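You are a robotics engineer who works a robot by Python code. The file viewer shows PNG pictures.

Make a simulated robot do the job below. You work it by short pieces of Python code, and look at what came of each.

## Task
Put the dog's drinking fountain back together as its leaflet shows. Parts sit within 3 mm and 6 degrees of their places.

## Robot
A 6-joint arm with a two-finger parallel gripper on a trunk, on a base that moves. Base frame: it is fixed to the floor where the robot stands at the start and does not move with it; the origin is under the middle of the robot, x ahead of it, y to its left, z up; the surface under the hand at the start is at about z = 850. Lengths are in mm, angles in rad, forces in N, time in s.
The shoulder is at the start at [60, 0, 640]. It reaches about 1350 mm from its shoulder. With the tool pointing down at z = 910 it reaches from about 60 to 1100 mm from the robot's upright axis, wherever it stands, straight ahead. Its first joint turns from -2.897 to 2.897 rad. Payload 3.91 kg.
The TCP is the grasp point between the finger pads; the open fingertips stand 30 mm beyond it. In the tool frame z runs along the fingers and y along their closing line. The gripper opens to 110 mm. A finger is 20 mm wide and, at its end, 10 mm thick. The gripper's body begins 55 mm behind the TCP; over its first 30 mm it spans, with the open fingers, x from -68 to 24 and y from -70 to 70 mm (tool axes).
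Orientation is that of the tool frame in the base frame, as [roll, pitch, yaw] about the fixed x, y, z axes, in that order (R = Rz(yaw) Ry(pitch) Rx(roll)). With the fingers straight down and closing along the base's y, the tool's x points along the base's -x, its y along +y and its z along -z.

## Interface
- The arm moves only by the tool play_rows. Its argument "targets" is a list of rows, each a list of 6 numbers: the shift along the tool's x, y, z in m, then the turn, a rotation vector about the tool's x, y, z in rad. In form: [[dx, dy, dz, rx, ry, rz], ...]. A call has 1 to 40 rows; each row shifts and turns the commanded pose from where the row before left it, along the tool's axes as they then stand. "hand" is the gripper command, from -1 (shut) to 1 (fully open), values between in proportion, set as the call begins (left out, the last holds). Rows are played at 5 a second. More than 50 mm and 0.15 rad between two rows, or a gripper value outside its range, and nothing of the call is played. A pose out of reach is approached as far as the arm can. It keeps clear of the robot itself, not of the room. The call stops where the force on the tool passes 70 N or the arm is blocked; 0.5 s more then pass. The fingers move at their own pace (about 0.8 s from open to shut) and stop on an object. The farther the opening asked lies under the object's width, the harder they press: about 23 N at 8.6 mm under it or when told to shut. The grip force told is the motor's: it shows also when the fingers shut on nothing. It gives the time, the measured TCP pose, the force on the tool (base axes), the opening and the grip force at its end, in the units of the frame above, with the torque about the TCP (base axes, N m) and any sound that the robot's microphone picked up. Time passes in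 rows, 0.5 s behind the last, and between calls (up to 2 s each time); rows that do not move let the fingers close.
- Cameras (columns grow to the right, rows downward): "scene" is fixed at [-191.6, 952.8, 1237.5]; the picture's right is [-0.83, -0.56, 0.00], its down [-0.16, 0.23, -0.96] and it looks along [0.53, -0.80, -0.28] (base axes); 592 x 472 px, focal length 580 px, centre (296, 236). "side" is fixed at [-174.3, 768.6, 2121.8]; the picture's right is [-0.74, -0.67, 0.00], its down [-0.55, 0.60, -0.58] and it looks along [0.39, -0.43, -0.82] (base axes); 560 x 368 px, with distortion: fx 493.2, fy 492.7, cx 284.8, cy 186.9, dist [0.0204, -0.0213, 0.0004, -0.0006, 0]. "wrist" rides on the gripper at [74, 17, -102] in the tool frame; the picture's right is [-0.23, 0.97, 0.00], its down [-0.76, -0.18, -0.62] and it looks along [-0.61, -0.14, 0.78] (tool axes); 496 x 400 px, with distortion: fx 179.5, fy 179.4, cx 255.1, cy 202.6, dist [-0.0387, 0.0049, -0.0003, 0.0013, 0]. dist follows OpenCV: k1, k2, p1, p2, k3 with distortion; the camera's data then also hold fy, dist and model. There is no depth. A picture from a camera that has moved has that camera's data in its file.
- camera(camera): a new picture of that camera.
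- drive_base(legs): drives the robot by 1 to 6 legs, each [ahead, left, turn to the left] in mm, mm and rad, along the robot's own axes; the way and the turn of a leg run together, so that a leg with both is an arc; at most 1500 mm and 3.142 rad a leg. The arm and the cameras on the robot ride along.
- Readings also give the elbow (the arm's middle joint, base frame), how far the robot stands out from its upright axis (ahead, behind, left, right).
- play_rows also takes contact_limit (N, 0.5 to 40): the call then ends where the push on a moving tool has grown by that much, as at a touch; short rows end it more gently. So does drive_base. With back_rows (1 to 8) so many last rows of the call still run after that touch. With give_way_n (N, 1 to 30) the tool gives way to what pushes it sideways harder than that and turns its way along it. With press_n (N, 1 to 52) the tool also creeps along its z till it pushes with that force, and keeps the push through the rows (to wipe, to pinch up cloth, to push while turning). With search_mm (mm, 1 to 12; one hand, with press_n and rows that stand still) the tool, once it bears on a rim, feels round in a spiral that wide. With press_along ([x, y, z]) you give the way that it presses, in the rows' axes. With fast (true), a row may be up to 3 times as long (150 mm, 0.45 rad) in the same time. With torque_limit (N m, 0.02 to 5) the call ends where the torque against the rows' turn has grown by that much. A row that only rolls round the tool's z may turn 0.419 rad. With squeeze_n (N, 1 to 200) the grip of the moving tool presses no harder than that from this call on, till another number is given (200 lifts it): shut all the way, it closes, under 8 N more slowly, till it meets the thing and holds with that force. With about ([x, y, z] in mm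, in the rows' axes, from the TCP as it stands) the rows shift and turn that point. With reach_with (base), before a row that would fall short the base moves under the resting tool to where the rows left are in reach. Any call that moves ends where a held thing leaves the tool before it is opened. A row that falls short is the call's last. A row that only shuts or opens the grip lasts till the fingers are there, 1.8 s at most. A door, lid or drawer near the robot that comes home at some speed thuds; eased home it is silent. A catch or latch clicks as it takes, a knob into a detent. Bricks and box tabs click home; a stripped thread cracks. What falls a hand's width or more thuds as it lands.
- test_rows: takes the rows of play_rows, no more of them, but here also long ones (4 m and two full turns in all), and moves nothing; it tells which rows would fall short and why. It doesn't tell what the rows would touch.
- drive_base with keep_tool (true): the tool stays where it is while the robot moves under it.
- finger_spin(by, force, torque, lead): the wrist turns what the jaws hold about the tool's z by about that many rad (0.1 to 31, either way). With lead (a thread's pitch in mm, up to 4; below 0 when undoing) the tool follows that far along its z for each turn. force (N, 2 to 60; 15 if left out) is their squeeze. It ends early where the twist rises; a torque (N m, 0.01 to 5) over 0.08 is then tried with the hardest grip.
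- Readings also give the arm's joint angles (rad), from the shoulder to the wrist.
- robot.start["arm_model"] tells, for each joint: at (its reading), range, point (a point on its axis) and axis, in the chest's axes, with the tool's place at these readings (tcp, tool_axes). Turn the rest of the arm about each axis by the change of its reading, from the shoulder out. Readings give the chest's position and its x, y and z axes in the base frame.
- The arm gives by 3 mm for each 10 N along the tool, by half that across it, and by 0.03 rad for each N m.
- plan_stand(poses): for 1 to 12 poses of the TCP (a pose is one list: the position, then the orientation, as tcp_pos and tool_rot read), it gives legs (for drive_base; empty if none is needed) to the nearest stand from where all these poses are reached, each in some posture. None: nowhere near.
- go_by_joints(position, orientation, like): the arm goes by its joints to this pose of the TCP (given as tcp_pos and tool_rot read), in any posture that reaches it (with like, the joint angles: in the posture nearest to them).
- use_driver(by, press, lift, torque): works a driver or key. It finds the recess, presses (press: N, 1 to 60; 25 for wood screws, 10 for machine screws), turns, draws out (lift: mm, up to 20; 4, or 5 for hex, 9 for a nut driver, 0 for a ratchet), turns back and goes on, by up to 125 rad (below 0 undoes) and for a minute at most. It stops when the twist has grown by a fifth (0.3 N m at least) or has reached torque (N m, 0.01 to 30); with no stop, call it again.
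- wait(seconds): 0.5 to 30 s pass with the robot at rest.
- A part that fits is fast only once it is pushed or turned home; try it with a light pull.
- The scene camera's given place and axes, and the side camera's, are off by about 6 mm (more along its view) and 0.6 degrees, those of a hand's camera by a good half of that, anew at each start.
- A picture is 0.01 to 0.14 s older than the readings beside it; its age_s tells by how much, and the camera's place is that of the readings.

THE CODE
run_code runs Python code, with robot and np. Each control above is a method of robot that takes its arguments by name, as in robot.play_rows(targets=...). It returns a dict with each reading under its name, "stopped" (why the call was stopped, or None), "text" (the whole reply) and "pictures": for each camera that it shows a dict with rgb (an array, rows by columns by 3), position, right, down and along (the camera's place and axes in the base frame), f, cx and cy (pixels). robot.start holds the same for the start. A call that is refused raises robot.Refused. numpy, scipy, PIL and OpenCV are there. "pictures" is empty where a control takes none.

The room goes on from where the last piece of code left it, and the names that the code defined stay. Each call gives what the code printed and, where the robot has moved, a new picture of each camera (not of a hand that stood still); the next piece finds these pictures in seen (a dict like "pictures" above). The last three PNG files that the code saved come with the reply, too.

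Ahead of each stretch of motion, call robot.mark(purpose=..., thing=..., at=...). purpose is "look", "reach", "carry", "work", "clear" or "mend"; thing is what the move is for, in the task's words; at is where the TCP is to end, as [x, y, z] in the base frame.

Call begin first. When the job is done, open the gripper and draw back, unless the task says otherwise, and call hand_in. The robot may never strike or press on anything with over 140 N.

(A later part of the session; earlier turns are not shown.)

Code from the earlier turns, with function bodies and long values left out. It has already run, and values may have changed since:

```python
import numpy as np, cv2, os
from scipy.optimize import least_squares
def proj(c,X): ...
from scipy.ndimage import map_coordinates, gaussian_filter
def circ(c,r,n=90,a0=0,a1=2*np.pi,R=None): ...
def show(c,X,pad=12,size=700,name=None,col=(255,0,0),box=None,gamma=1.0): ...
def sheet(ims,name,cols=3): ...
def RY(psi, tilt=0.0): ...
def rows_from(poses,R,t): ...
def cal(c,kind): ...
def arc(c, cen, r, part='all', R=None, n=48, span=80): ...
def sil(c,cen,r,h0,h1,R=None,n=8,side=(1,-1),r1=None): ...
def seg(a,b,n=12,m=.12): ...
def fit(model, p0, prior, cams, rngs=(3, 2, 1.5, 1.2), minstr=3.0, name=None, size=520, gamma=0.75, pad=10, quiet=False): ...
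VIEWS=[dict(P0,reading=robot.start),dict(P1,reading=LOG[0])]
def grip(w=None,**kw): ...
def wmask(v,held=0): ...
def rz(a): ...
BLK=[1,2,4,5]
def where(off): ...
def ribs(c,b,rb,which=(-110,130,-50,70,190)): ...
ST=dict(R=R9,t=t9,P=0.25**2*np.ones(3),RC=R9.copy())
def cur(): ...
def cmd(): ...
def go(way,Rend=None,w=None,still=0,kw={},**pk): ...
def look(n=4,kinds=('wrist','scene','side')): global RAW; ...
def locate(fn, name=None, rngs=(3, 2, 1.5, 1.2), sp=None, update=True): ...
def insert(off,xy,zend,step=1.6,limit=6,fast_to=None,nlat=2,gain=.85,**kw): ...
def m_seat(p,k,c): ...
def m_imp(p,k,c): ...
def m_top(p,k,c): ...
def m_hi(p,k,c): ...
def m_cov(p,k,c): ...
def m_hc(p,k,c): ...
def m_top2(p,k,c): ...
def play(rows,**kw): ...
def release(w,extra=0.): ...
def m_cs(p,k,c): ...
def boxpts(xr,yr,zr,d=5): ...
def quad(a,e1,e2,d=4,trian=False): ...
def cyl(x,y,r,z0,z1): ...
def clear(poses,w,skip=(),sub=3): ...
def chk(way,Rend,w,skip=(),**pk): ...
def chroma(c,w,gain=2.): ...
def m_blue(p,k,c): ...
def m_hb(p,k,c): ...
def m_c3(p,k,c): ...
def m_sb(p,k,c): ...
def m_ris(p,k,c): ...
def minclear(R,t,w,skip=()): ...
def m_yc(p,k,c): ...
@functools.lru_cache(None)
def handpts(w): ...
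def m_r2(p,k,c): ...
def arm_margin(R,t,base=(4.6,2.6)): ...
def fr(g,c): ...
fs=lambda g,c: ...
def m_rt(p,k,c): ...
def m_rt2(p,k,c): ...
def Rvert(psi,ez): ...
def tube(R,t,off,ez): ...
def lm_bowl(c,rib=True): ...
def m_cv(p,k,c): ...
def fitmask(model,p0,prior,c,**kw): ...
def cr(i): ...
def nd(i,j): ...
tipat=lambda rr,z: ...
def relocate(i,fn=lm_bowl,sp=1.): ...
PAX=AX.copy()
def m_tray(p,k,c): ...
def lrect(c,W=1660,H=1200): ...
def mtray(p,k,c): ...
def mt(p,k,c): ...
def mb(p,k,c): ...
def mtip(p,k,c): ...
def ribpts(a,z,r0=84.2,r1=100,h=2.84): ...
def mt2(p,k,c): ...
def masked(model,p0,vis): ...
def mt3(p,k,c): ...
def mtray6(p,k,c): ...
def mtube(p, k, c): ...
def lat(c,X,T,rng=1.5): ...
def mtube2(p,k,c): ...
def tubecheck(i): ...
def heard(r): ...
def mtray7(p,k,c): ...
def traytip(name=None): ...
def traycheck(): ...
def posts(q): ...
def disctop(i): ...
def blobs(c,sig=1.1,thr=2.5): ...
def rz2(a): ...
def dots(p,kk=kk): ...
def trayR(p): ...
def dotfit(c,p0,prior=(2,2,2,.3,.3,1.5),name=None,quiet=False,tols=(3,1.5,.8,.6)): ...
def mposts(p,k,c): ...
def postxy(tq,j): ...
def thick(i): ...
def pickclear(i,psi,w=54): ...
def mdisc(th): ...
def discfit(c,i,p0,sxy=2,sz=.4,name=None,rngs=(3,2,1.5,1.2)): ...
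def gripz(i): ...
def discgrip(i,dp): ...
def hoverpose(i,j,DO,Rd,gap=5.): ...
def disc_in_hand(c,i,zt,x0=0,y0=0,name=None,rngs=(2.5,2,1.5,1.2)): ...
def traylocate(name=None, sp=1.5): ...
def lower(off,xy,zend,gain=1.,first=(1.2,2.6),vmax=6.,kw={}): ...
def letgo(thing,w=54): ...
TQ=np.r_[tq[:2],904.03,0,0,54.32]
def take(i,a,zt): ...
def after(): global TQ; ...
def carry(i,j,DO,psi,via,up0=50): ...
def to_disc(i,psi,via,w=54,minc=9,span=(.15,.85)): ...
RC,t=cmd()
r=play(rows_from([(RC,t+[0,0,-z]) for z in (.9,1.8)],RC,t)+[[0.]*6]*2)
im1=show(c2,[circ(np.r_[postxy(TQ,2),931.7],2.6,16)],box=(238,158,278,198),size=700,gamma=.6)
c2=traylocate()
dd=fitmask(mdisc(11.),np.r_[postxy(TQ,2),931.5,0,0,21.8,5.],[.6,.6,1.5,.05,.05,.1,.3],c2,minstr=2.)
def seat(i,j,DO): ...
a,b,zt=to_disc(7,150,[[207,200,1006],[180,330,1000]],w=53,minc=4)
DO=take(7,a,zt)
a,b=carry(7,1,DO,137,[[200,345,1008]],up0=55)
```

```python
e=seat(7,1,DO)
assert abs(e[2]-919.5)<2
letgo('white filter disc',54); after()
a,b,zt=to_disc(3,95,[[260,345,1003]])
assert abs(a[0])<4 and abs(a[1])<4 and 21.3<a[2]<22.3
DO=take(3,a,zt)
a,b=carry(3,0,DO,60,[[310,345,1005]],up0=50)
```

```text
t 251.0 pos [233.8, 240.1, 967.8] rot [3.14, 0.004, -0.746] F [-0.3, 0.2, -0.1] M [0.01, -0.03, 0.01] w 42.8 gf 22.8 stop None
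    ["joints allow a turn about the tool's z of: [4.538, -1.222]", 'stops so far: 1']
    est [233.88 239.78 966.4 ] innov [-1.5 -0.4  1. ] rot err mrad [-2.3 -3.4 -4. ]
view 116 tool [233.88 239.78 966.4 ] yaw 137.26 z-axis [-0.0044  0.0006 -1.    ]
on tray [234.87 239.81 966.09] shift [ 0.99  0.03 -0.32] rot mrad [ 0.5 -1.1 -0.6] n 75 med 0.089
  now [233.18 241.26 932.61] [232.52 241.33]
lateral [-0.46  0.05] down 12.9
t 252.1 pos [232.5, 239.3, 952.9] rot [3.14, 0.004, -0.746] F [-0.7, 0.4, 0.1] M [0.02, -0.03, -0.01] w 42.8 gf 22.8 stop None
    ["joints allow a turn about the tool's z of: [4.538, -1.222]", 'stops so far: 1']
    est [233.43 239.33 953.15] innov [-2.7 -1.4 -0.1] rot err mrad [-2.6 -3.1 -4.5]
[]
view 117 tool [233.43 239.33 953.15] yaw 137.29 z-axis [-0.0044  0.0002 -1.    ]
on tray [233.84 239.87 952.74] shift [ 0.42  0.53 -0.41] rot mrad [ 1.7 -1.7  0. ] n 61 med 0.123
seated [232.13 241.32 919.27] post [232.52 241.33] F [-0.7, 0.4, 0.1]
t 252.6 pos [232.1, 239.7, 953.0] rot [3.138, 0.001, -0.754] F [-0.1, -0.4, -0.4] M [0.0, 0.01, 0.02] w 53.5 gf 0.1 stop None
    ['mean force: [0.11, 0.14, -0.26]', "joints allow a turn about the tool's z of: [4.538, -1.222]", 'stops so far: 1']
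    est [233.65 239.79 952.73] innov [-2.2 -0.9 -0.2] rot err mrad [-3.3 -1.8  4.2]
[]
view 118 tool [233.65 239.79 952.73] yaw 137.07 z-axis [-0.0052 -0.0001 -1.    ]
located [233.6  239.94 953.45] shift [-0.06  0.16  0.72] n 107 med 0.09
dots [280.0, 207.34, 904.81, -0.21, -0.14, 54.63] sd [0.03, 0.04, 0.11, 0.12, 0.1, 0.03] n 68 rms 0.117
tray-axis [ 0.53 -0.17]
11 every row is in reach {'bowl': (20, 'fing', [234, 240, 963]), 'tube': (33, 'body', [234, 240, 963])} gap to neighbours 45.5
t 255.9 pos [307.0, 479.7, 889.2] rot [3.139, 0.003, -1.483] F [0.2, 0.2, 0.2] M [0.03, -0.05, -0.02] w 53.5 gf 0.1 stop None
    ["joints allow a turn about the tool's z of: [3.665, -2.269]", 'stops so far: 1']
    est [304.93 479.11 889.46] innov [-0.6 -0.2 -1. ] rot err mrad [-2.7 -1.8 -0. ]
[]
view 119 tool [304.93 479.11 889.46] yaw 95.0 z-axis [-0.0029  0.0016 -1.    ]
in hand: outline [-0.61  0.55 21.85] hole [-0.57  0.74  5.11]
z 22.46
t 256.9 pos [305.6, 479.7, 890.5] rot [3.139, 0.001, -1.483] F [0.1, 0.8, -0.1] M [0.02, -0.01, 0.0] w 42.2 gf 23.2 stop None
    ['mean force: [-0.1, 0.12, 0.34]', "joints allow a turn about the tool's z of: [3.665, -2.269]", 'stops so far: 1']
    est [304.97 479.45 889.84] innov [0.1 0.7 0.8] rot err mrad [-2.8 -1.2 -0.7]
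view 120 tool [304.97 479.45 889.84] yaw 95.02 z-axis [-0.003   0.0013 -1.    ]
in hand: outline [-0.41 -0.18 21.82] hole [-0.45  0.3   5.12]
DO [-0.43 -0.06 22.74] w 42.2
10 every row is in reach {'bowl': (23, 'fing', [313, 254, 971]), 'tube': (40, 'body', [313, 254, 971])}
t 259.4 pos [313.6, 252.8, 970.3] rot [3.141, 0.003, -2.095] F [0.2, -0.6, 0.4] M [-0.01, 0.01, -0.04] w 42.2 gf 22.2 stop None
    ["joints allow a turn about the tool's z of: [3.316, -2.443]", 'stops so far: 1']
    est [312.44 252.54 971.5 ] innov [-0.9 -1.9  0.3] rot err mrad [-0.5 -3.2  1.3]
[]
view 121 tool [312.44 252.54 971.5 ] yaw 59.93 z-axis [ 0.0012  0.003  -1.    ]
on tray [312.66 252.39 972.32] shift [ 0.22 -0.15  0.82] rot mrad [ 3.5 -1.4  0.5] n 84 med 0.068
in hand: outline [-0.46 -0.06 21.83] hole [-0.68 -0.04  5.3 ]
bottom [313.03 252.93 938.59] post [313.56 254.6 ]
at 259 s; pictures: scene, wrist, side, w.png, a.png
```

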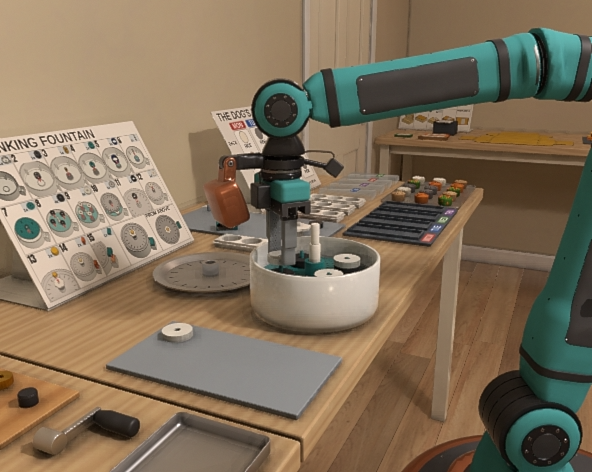

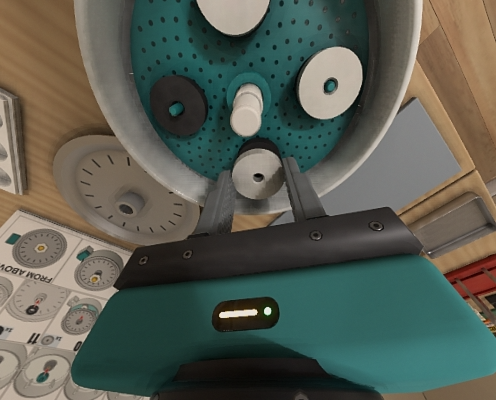

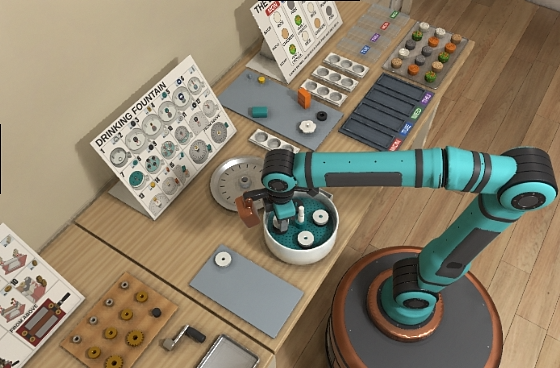

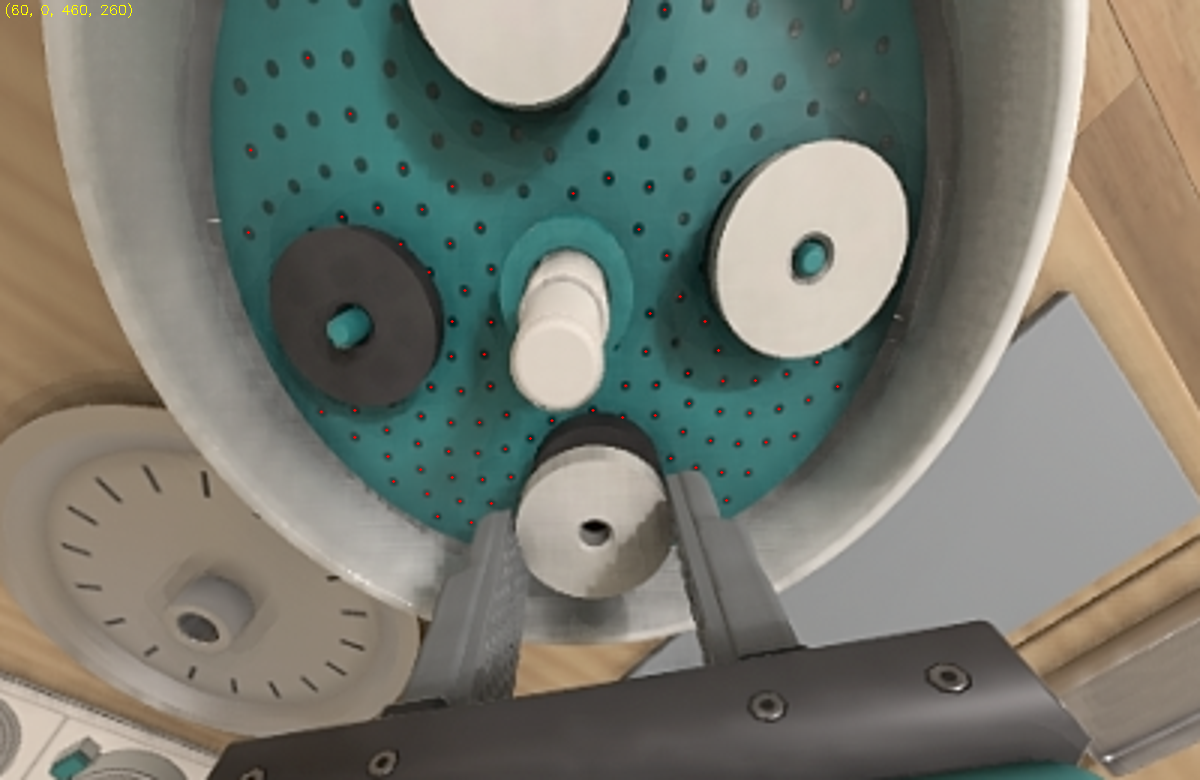

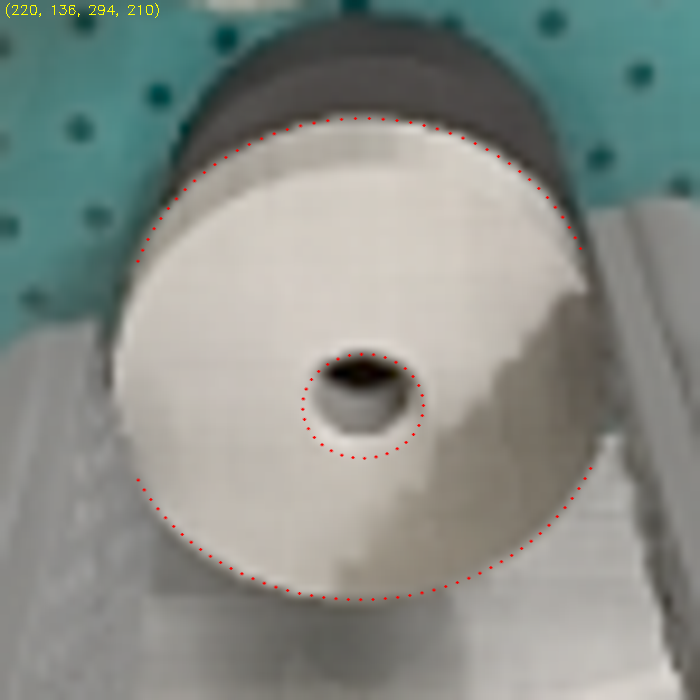

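```python
def seat(i,j,DO,g=.8):
    off=DO+[0,0,thick(i)]; zb=906.8 if i in BLK else 919.4; P=postxy(TQ,j)
    for k in range(3):
        e=np.linalg.norm(where(off)[:2]-P)
        if e<(1.1 if k==0 else .9): break
        RC,t=cmd(); p=where(off); d=np.r_[(P-p[:2])*g,min(0,932.6-p[2])]
        r=play(rows_from([(RC,t+d*[.8,.8,.4]),(RC,t+d)],RC,t)); look(6); traylocate(); print('  now',where(off),np.round(P,2))
    H=where(off)[2]
    r=lower(off,P,zb+.4,gain=.7,first=(1.2,2.6) if H>935 else (.7,),vmax=6.)
    assert not heard(r)
    look(6); traylocate(); e=where(off); print('seated',e,'post',np.round(P,2),'F',r['ft_force']); return e
e=seat(3,0,DO,.55)
assert abs(e[2]-919.5)<2
letgo('white filter disc',54); after()
a,b,zt=to_disc(0,20,[[348,340,1003]])
assert abs(a[0])<4 and abs(a[1])<4 and 21.3<a[2]<22.3
DO=take(0,a,zt)
a,b=carry(0,3,DO,-25,[[365,325,1008],[345,215,1003]],up0=50)
```

```text
t 260.2 pos [312.1, 253.0, 966.5] rot [3.141, 0.003, -2.095] F [-0.4, 0.7, -0.5] M [-0.01, -0.01, 0.02] w 42.2 gf 22.7 stop None
    ["joints allow a turn about the tool's z of: [3.316, -2.443]", 'stops so far: 1']
    est [312.59 253.26 966.41] innov [-1.1 -0.1  0.2] rot err mrad [-0.9 -3.6  0.6]
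view 122 tool [312.59 253.26 966.41] yaw 59.96 z-axis [ 0.0012  0.0038 -1.    ]
on tray [313.17 253.59 965.88] shift [ 0.58  0.33 -0.54] rot mrad [ 0.6 -0.8  0.1] n 81 med 0.081
  now [313.47 254.08 932.14] [313.56 254.6 ]
lateral [0.06 0.36] down 12.3
t 261.3 pos [313.8, 254.4, 953.1] rot [3.141, 0.003, -2.095] F [0.9, 0.2, -0.1] M [-0.01, 0.0, -0.02] w 42.2 gf 23.0 stop None
    ["joints allow a turn about the tool's z of: [3.316, -2.443]", 'stops so far: 1']
    est [313.09 254.24 953.44] innov [-0.4  0.8 -0.2] rot err mrad [ 0.2 -3.6  1.2]
[]
view 123 tool [313.09 254.24 953.44] yaw 59.92 z-axis [ 0.0021  0.0033 -1.    ]
on tray [313.28 254.39 953.6 ] shift [0.19 0.15 0.16] rot mrad [ 1.3 -2.7  0.3] n 65 med 0.064
seated [313.6  254.92 919.87] post [313.56 254.6 ] F [0.9, 0.2, -0.1]
t 261.8 pos [313.9, 254.2, 953.0] rot [3.141, 0.003, -2.095] F [-0.6, -1.0, -0.8] M [0.01, 0.0, 0.01] w 54.2 gf 0.1 stop None
    ['mean force: [-0.31, -0.2, -0.1]', "joints allow a turn about the tool's z of: [3.316, -2.443]", 'stops so far: 1']
    est [313.25 254.41 953.57] innov [-0.3  0.2 -0.4] rot err mrad [-0.1 -3.2  1.2]
[]
view 124 tool [313.25 254.41 953.57] yaw 59.98 z-axis [ 0.0016  0.0044 -1.    ]
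located [313.47 254.21 953.84] shift [ 0.22 -0.2   0.27] n 104 med 0.06
dots [279.72, 207.36, 904.6, -0.26, 0.01, 54.43] sd [0.03, 0.04, 0.07, 0.09, 0.09, 0.03] n 76 rms 0.092
tray-axis [ 0.26 -0.15]
11 every row is in reach {'bowl': (19, 'fing', [317, 263, 986]), 'tube': (33, 'body', [313, 254, 962])} gap to neighbours 99
t 264.6 pos [382.7, 417.9, 889.0] rot [-3.141, 0.003, -2.794] F [-0.2, -0.6, 0.0] M [-0.02, 0.01, 0.0] w 54.2 gf 0.1 stop None
    ["joints allow a turn about the tool's z of: [2.443, -3.316]", 'stops so far: 1']
    est [382.37 418.22 889.78] innov [-0.6  0.3 -0.7] rot err mrad [ 1.7 -2.9  1.2]
[]
view 125 tool [382.37 418.22 889.78] yaw 19.93 z-axis [ 0.0033 -0.0006 -1.    ]
in hand: outline [-0.21 -0.35 21.82] hole [ 0.18 -0.24  5.04]
z 22.78
t 265.5 pos [381.7, 418.8, 889.9] rot [-3.137, -0.001, -2.793] F [0.2, 0.2, 1.1] M [0.0, 0.02, 0.01] w 42.3 gf 23.2 stop None
    ['mean force: [-0.29, -0.19, 0.01]', "joints allow a turn about the tool's z of: [2.443, -3.316]", 'stops so far: 1']
    est [381.96 418.49 889.6 ] innov [-0.9  0.6 -0.4] rot err mrad [4.2 0.7 0. ]
view 126 tool [381.96 418.49 889.6 ] yaw 19.96 z-axis [ 0.0022 -0.0024 -1.    ]
in hand: outline [-0.33 -0.19 21.92] hole [ 0.08 -0.17  5.12]
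DO [-0.21 -0.07 22.5 ] w 42.3
12 every row is in reach {'bowl': (21, 'fing', [327, 174, 971]), 'tube': (37, 'fing', [345, 224, 1003])}
t 268.9 pos [327.3, 174.5, 970.5] rot [3.142, -0.003, 2.708] F [0.6, -1.4, 0.7] M [0.02, 0.0, 0.02] w 42.3 gf 22.7 stop None
    ["joints allow a turn about the tool's z of: [2.094, -3.84]", 'stops so far: 1']
    est [327.07 174.17 970.91] innov [ 0.3  0.4 -0.1] rot err mrad [ 2.2  1.9 -3.3]
[]
view 127 tool [327.07 174.17 970.91] yaw -24.81 z-axis [-0.0026 -0.0012 -1.    ]
on tray [327.07 174.37 971.06] shift [-0.01  0.21  0.15] rot mrad [-3.6 -2.  -2.2] n 84 med 0.075
in hand: outline [-0.25 -0.22 22.03] hole [ 0.09 -0.21  4.98]
bottom [327.1  174.34 937.56] post [326.92 173.61]
at 269 s; pictures: scene, wrist, side, w.png, a.png
```

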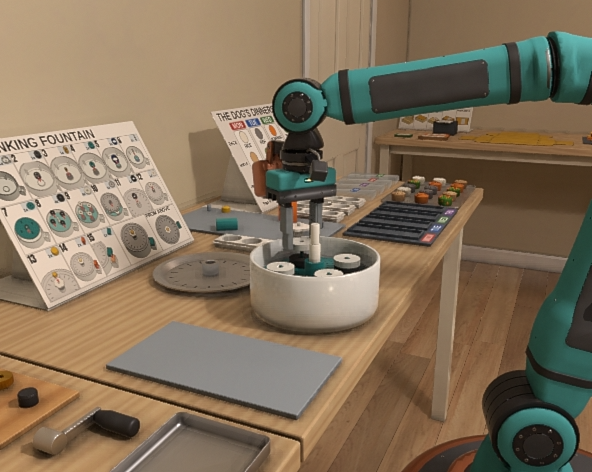

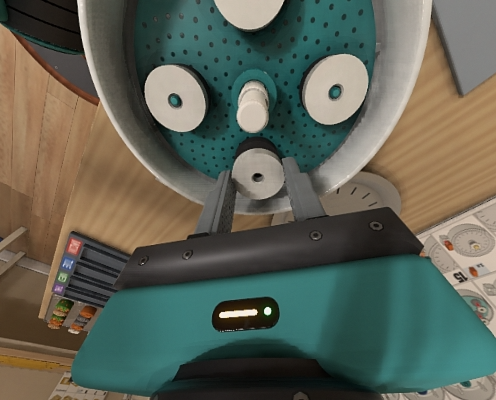

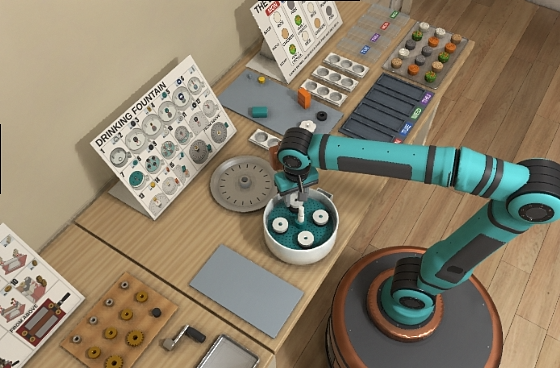

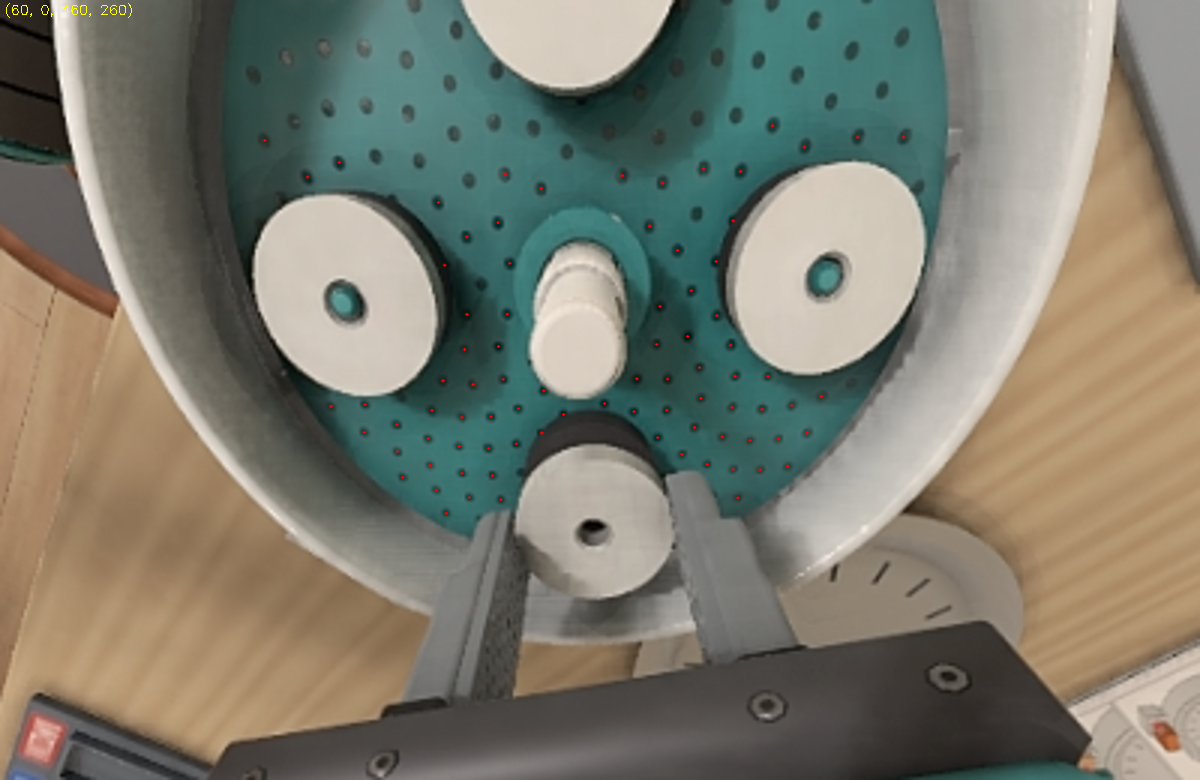

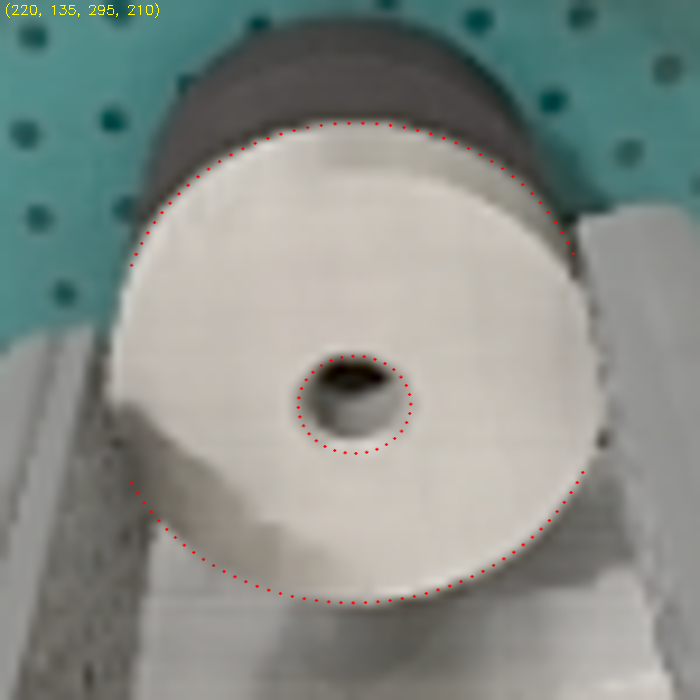

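```python
e=seat(0,3,DO)
assert abs(e[2]-919.5)<2
letgo('white filter disc',50); after()
ims=[]
for i,k in [(63,'wrist'),(70,'wrist'),(77,'wrist'),(87,'wrist'),(len(VIEWS)-1,'scene'),(54,'scene')]:
    c=cal(VIEWS[i][k],k); ims.append(show(c,[circ([526.3,187.2,858.3],108,60)],size=520,gamma=.8,pad=6))
sheet(ims,'a.png',3)
print([ (i,np.round(v['tool'][1]).tolist()) for i,v in enumerate(VIEWS[:20]) if 'tool' in v])
```

```text
lateral [-0.13 -0.51] down 17.8
t 270.4 pos [327.9, 173.5, 952.7] rot [3.142, -0.003, 2.708] F [0.4, 0.5, 0.2] M [0.0, 0.01, 0.04] w 42.3 gf 22.7 stop None
    ["joints allow a turn about the tool's z of: [2.094, -3.84]", 'stops so far: 1']
    est [327.32 173.69 953.03] innov [ 1.  -0.4 -0.7] rot err mrad [ 1.2  2.7 -2.3]
[]
view 128 tool [327.32 173.69 953.03] yaw -24.85 z-axis [-0.0032 -0.0001 -1.    ]
on tray [327.18 174.08 953.21] shift [-0.14  0.39  0.18] rot mrad [ 4.6  0.6 -4.5] n 58 med 0.079
seated [327.4  173.89 919.72] post [326.92 173.61] F [0.4, 0.5, 0.2]
t 271.1 pos [327.4, 173.4, 952.7] rot [3.137, 0.003, 2.709] F [0.5, -0.4, -0.5] M [0.04, 0.03, 0.0] w 50.4 gf 0.1 stop None
    ['mean force: [0.13, -0.37, -0.19]', "joints allow a turn about the tool's z of: [2.094, -3.84]", 'stops so far: 1']
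    est [327.21 174.   953.18] innov [ 0.4 -1.  -0.4] rot err mrad [-5.2 -3.2 -3.1]
[]
view 129 tool [327.21 174.   953.18] yaw -24.94 z-axis [ 0.0034  0.001  -1.    ]
located [326.93 174.87 953.5 ] shift [-0.28  0.88  0.33] n 107 med 0.08
dots [279.77, 208.06, 904.33, -0.13, 0.09, 54.65] sd [0.04, 0.04, 0.14, 0.12, 0.15, 0.04] n 60 rms 0.078
tray-axis [0.3  0.56]
[(0, [591.0, 59.0, 1184.0]), (1, [710.0, -179.0, 957.0]), (2, [664.0, -110.0, 926.0]), (3, [665.0, -110.0, 895.0]), (4, [280.0, 204.0, 986.0]), (5, [280.0, 207.0, 908.0]), (6, [280.0, 209.0, 906.0]), (7, [278.0, 206.0, 906.0]), (8, [278.0, 209.0, 902.0]), (9, [276.0, 206.0, 902.0]), (10, [278.0, 207.0, 897.0]), (11, [278.0, 207.0, 897.0]), (12, [507.0, -234.0, 935.0]), (13, [505.0, -236.0, 905.0]), (14, [278.0, 207.0, 944.0]), (15, [279.0, 207.0, 935.0]), (16, [280.0, 207.0, 917.0]), (17, [279.0, 207.0, 916.0]), (18, [279.0, 208.0, 915.0]), (19, [616.0, -88.0, 926.0])]
at 271 s; pictures: scene, wrist, side, a.png
```

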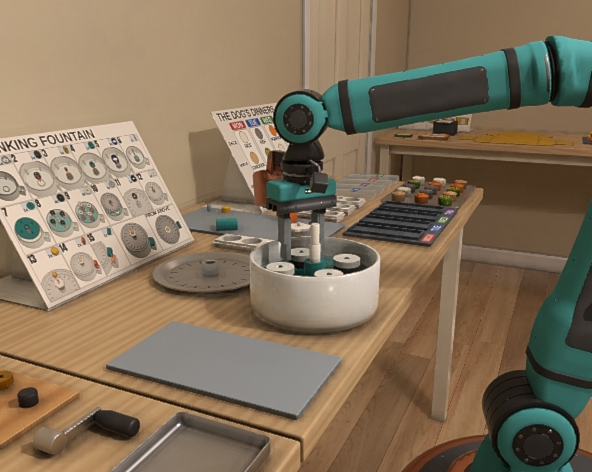

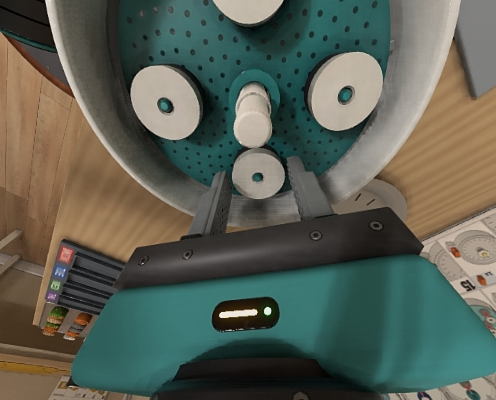

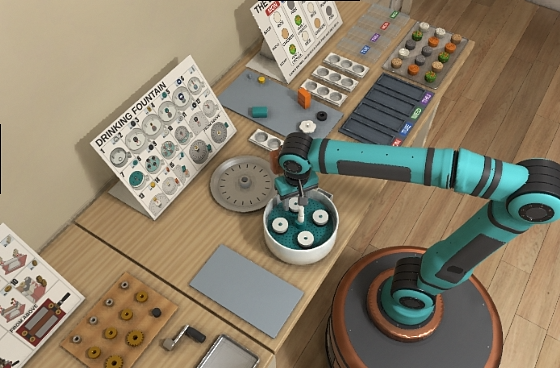

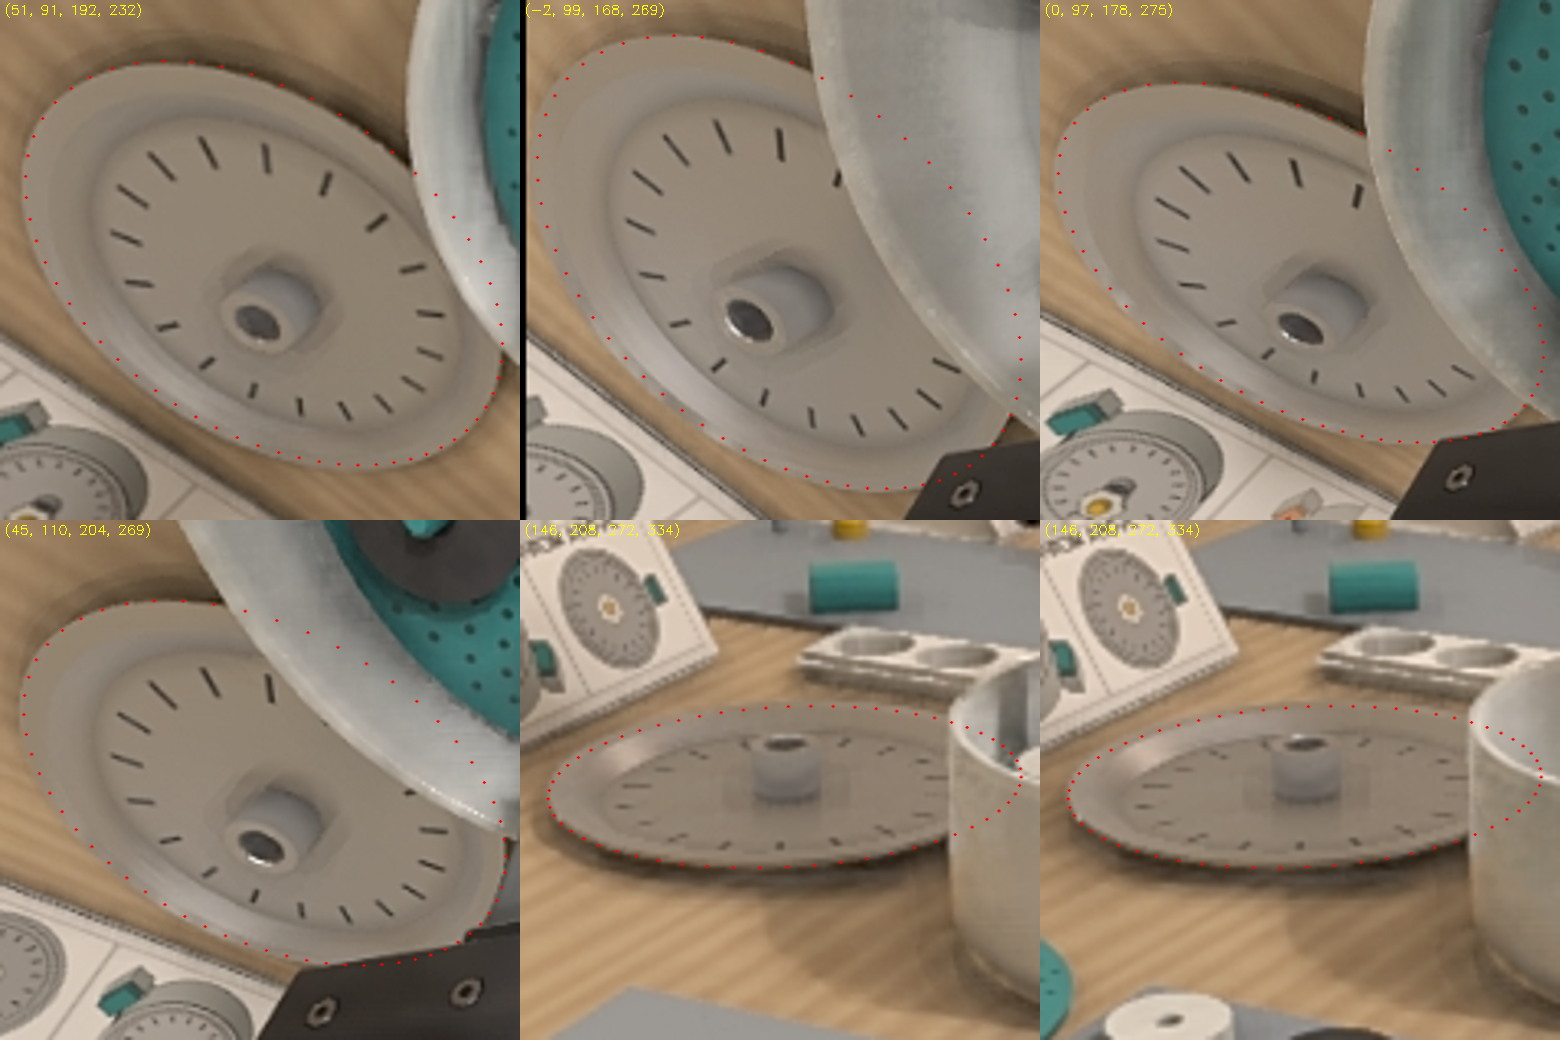

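```python
vis=[63,70,77,87,121,57,64]
cams=[cal(VIEWS[i]['wrist'],'wrist') for i in vis]
def visible(c,X):
    # not hidden by the bowl (radius 107, rim z 943)
    C=c['position']; ok=np.ones(len(X),bool)
    for z in (943,920,895,870):
        u=(z-C[2])/(X[:,2]-C[2]); P=C+u[:,None]*(X-C); ok&=np.hypot(P[:,0]-PAX[0],P[:,1]-PAX[1])>109
    return ok
def mlid(p,k,c):
    x,y,zr,r,zh,rh,ri,a0,zs=p; L=[arc(c,[x,y,zr],r,'all',n=100),arc(c,[x,y,zh],ri,'all',n=24),arc(c,[x,y,zh],rh,(-70,70),n=40),sil(c,[x,y,0],rh,856,zh-2)]
    return L
def vmask(model,p0,vis):
    m0=masked(model,p0,vis)
    def mm(p,k,c):
        return [(e[0][ok],e[1][ok]) for e,e0 in zip(m0(p,k,c),m0(np.array(p0,float),k,c)) for ok in [visible(c,e0[0])] if ok.any()]
    return mm
p0=[526.3,187.2,858.3,108,875,16,10,0,852]
LP=fit(vmask(mlid,p0,vis),p0,[2,2,3,2,3,1,1,1,1],cams,minstr=2.,name='a.png',size=500)
# slots: darkness round the ring
c=cams[0]; an=np.radians(np.arange(0,360,.25)); g=gaussian_filter(c['rgb'].astype(float).mean(2),.5)
for zs in (851.5,853):
    pr_=np.mean([map_coordinates(g,proj(c,np.c_[LP[0]+r_*np.cos(an),LP[1]+r_*np.sin(an),0*an+zs])[:,::-1].T,order=1) for r_ in np.arange(66,76)],0)
    d=np.clip(np.median(pr_)-pr_-8,0,None); print(zs,np.degrees(np.angle((d*np.exp(18j*an)).sum()))/18, abs((d*np.exp(18j*an)).sum())/d.sum())
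```

```text
fit [524.46, 187.18, 862.0, 107.3, 876.41, 15.25, 9.57, 0.0, 852.0] sd [0.31, 0.06, 0.25, 0.14, 0.23, 0.08, 0.06, 1.0, 1.0] n 788 med 0.2
851.5 8.895677677405834 0.7829344103103731
853 8.944533926123734 0.8982906963878423
at 271 s; pictures: a.png
```

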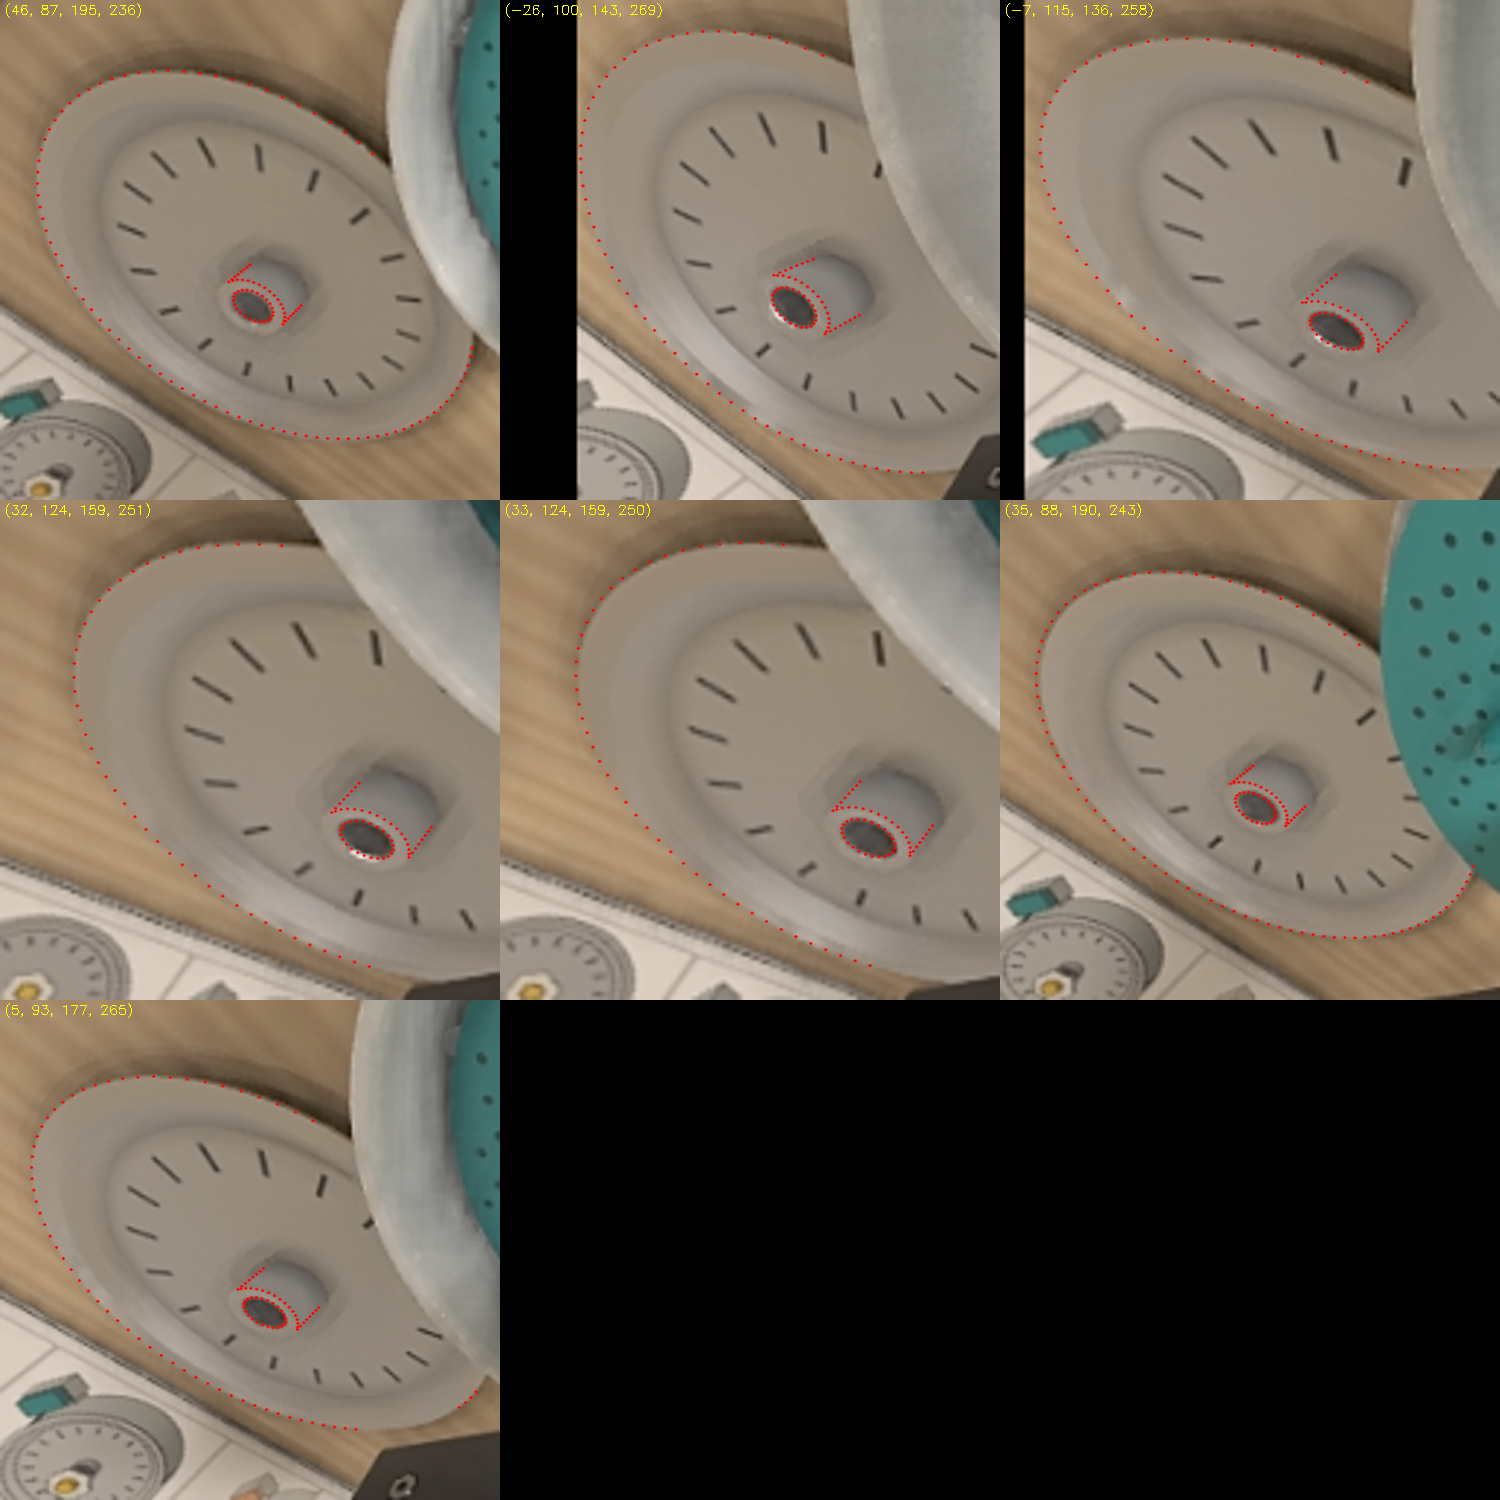

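```python
RC,t=cmd(); LH=np.array([525.3,187.2]); Rl=RY(23.5,0)
way=[np.r_[t[:2],998],[420,180,1003],np.r_[LH,945],np.r_[LH,894.]]
kw=dict(rot_span=(.15,.8),acc=14,blend=30)
chk(way,Rl,48,skip=('sleeve',),**kw)
robot.mark(purpose='reach',thing='steel lid',at=[525.3,187.2,894])
r=go(way,Rl,w=49,**kw); print(heard(r))
cw,cs,cd=look(6)
def mlid2(p,k,c):
    x,y,zr,r,zh,rh,ri=p; return [arc(c,[x,y,zr],r,'all',n=140),arc(c,[x,y,zh],ri,'all',n=30),arc(c,[x,y,zh],rh,'all',n=40),sil(c,[x,y,0],rh,856,zh-2)]
LQ=fitmask(mlid2,[525.3,187.2,860,107.7,876,15.5,9.8],[2,2,3,.5,1.5,.5,.5],cw,minstr=2.,rngs=(4,3,2,1.5,1.2),name='a.png',size=1100,gamma=1.)
R,t=cur(); print(R.T@(np.r_[LQ[:2],LQ[4]]-t))
```

```text
13 rows; every row is in reach {'bowl': (20, 'fing', [327, 175, 960]), 'tube': (31, 'body', [327, 175, 960])}
t 274.7 pos [525.5, 186.6, 894.4] rot [3.138, 0.004, -2.732] F [-0.2, 0.0, 1.2] M [0.01, 0.05, 0.04] w 48.5 gf 0.1 stop None
    ["joints allow a turn about the tool's z of: [2.967, -2.793]", 'stops so far: 1']
    est [525.6  187.11 894.3 ] innov [ 0.3 -0.1  0.3] rot err mrad [-5.  -3.   0.9]
[]
view 130 tool [525.6  187.11 894.3 ] yaw 23.45 z-axis [ 0.0007  0.0057 -1.    ]
fit [526.37, 188.05, 861.06, 107.57, 874.98, 15.75, 9.67] sd [0.37, 0.09, 0.68, 0.52, 0.62, 0.11, 0.09] n 160 med 0.11
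[-1.02000858  0.45492171 19.31936401]
at 275 s; pictures: scene, wrist, side, a.png
```

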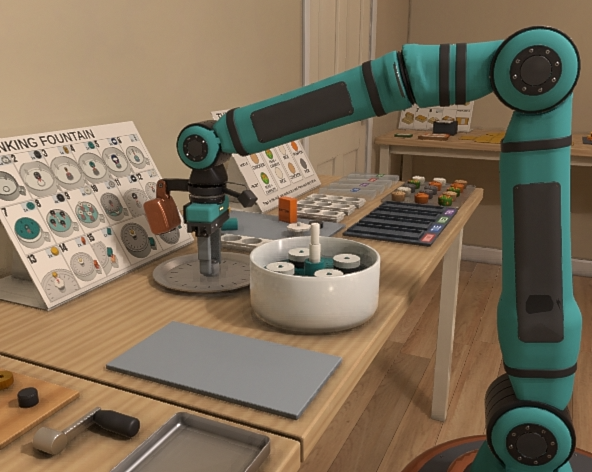

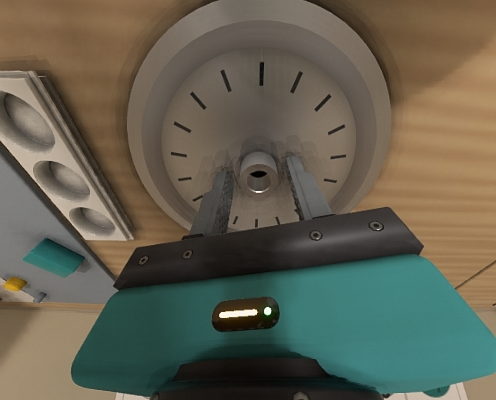

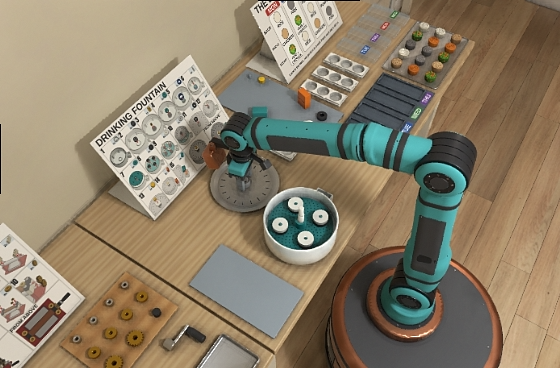

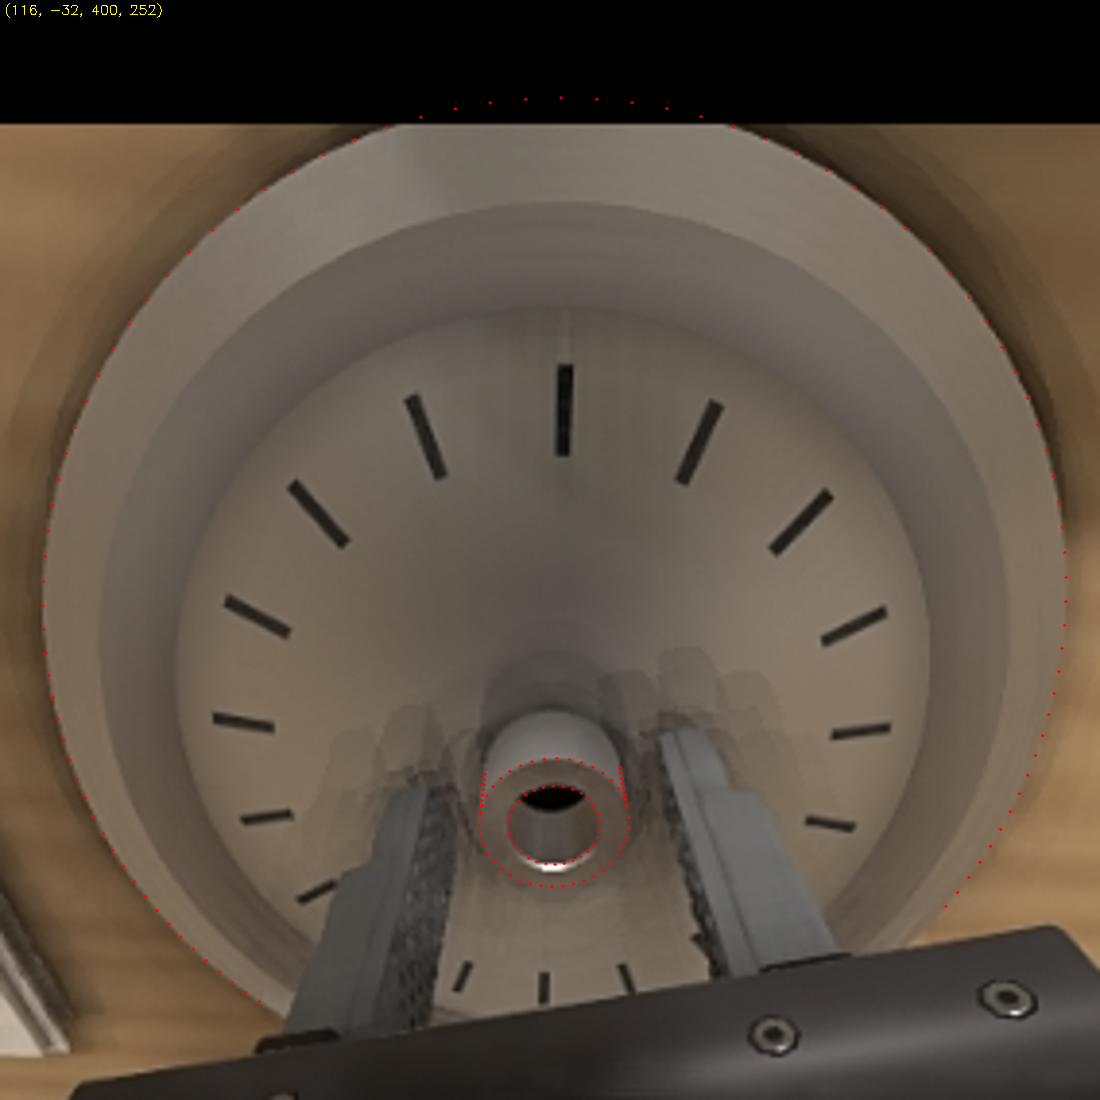

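```python
r=grip()
cw,cs,cd=look(6)
def slots(o,a0,r0,r1,hw,R=None,js=range(18)):
    R=np.eye(3) if R is None else R; L=[]
    for j in js:
        a=np.radians(a0+20*j); e=R@[np.cos(a),np.sin(a),0]; n=R@[-np.sin(a),np.cos(a),0]; o=np.array(o,float)
        L+=[seg(o+e*r0+n*s*hw,o+e*r1+n*s*hw,4,.2) for s in (1,-1)]
    return L
def slotcen(c,o,a0,rc,R=None):
    # darkness centroids of the slots
    R=np.eye(3) if R is None else R; g=c['rgb'].astype(float).mean(2); out={}
    for j in range(18):
        a=np.radians(a0+20*j); e=R@[np.cos(a),np.sin(a),0]; n=R@[-np.sin(a),np.cos(a),0]
        rr_,nn_=np.meshgrid(np.arange(-11,11.1,.4),np.arange(-5,5.1,.25)); X=np.array(o)+(rc+rr_.ravel())[:,None]*e+nn_.ravel()[:,None]*n
        uv=proj(c,X)
        if uv.min()<2 or uv[:,0].max()>g.shape[1]-3 or uv[:,1].max()>g.shape[0]-3: continue
        if c.get('mask') is not None and (c['mask'][uv[:,1].astype(int),uv[:,0].astype(int)]==0).any(): continue
        if c.get('bowl') and not visible(c,X[::37]).all(): continue
        v=map_coordinates(g,[uv[:,1],uv[:,0]],order=1).reshape(rr_.shape); bg=(v[:4].mean(0)+v[-4:].mean(0))/2; d=np.clip(1-v/bg-.08,0,None)
        if d.sum()<30: continue
        out[j]=proj(c,(X*d.ravel()[:,None]).sum(0)/d.sum())[0]
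    return out
vis=[63,64,70,77,87,121,130,131]; obs=[]
for i in vis:
    c=cal(VIEWS[i]['wrist'],'wrist'); c['mask']=wmask(VIEWS[i]); c['bowl']=i<130
    o=[526.0,187.3,852.5] if i<130 else [526.4,188.,852.5]
    obs.append((c,slotcen(c,o,9.,69.5))); print(i,len(obs[-1][1]))
def res(p):
    x,y,z,rc,a0=p[:5]; rs=[]
    for k,(c,S) in enumerate(obs):
        d=p[5+3*k:8+3*k]
        for j,uv in S.items():
            a=np.radians(a0+20*j); rs.append((proj(c,np.array([x+rc*np.cos(a),y+rc*np.sin(a),z])+d)[0]-uv)/.12)
        rs.append(d/[.5,.5,.4])
    return np.concatenate(rs)
s=least_squares(res,np.r_[526,187.3,852.5,69.5,9,np.zeros(3*len(obs))],loss='cauchy'); sd=np.sqrt(np.diag(np.linalg.inv(s.jac.T@s.jac)))
print(np.round(s.x[:5],2),np.round(sd[:5],2),np.median(np.abs(s.fun))*.12); print(np.round(s.x[5:].reshape(-1,3),2))
SL=s.x.copy(); R,t=cur(); print('floor centre in tool',R.T@(SL[:3]+SL[-3:]-t))
```

```text
t 275.4 pos [525.6, 186.7, 894.3] rot [3.138, 0.002, -2.732] F [0.4, -0.7, 0.8] M [-0.22, -0.15, -0.01] w 31.8 gf 23.0 stop None
    ['mean force: [-0.22, 0.28, 0.34]', "joints allow a turn about the tool's z of: [2.967, -2.793]", 'stops so far: 1']
    est [525.65 187.13 894.27] innov [ 0.1  0.  -0.1] rot err mrad [-4.1 -1.3  0.8]
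view 131 tool [525.65 187.13 894.27] yaw 23.45 z-axis [ 0.0002  0.0053 -1.    ]
63 17
64 14
70 13
77 12
87 11
121 14
130 10
131 11
[526.3  187.39 852.09  71.22   9.12] [0.54 0.29 0.51 0.17 0.02] 0.056791972595462425
[[-0.32  0.06  1.26]
 [ 0.07  0.05 -0.1 ]
 [-0.07 -0.54  0.4 ]
 [ 0.05 -0.35 -0.2 ]
 [-0.09 -0.87 -0.29]
 [ 0.1   0.17 -0.31]
 [-0.02  0.62  0.24]
 [ 0.21  0.24  0.17]]
floor centre in tool [-0.8937497  -0.08808861 42.01493053]
at 275 s; pictures: scene, wrist, side
```

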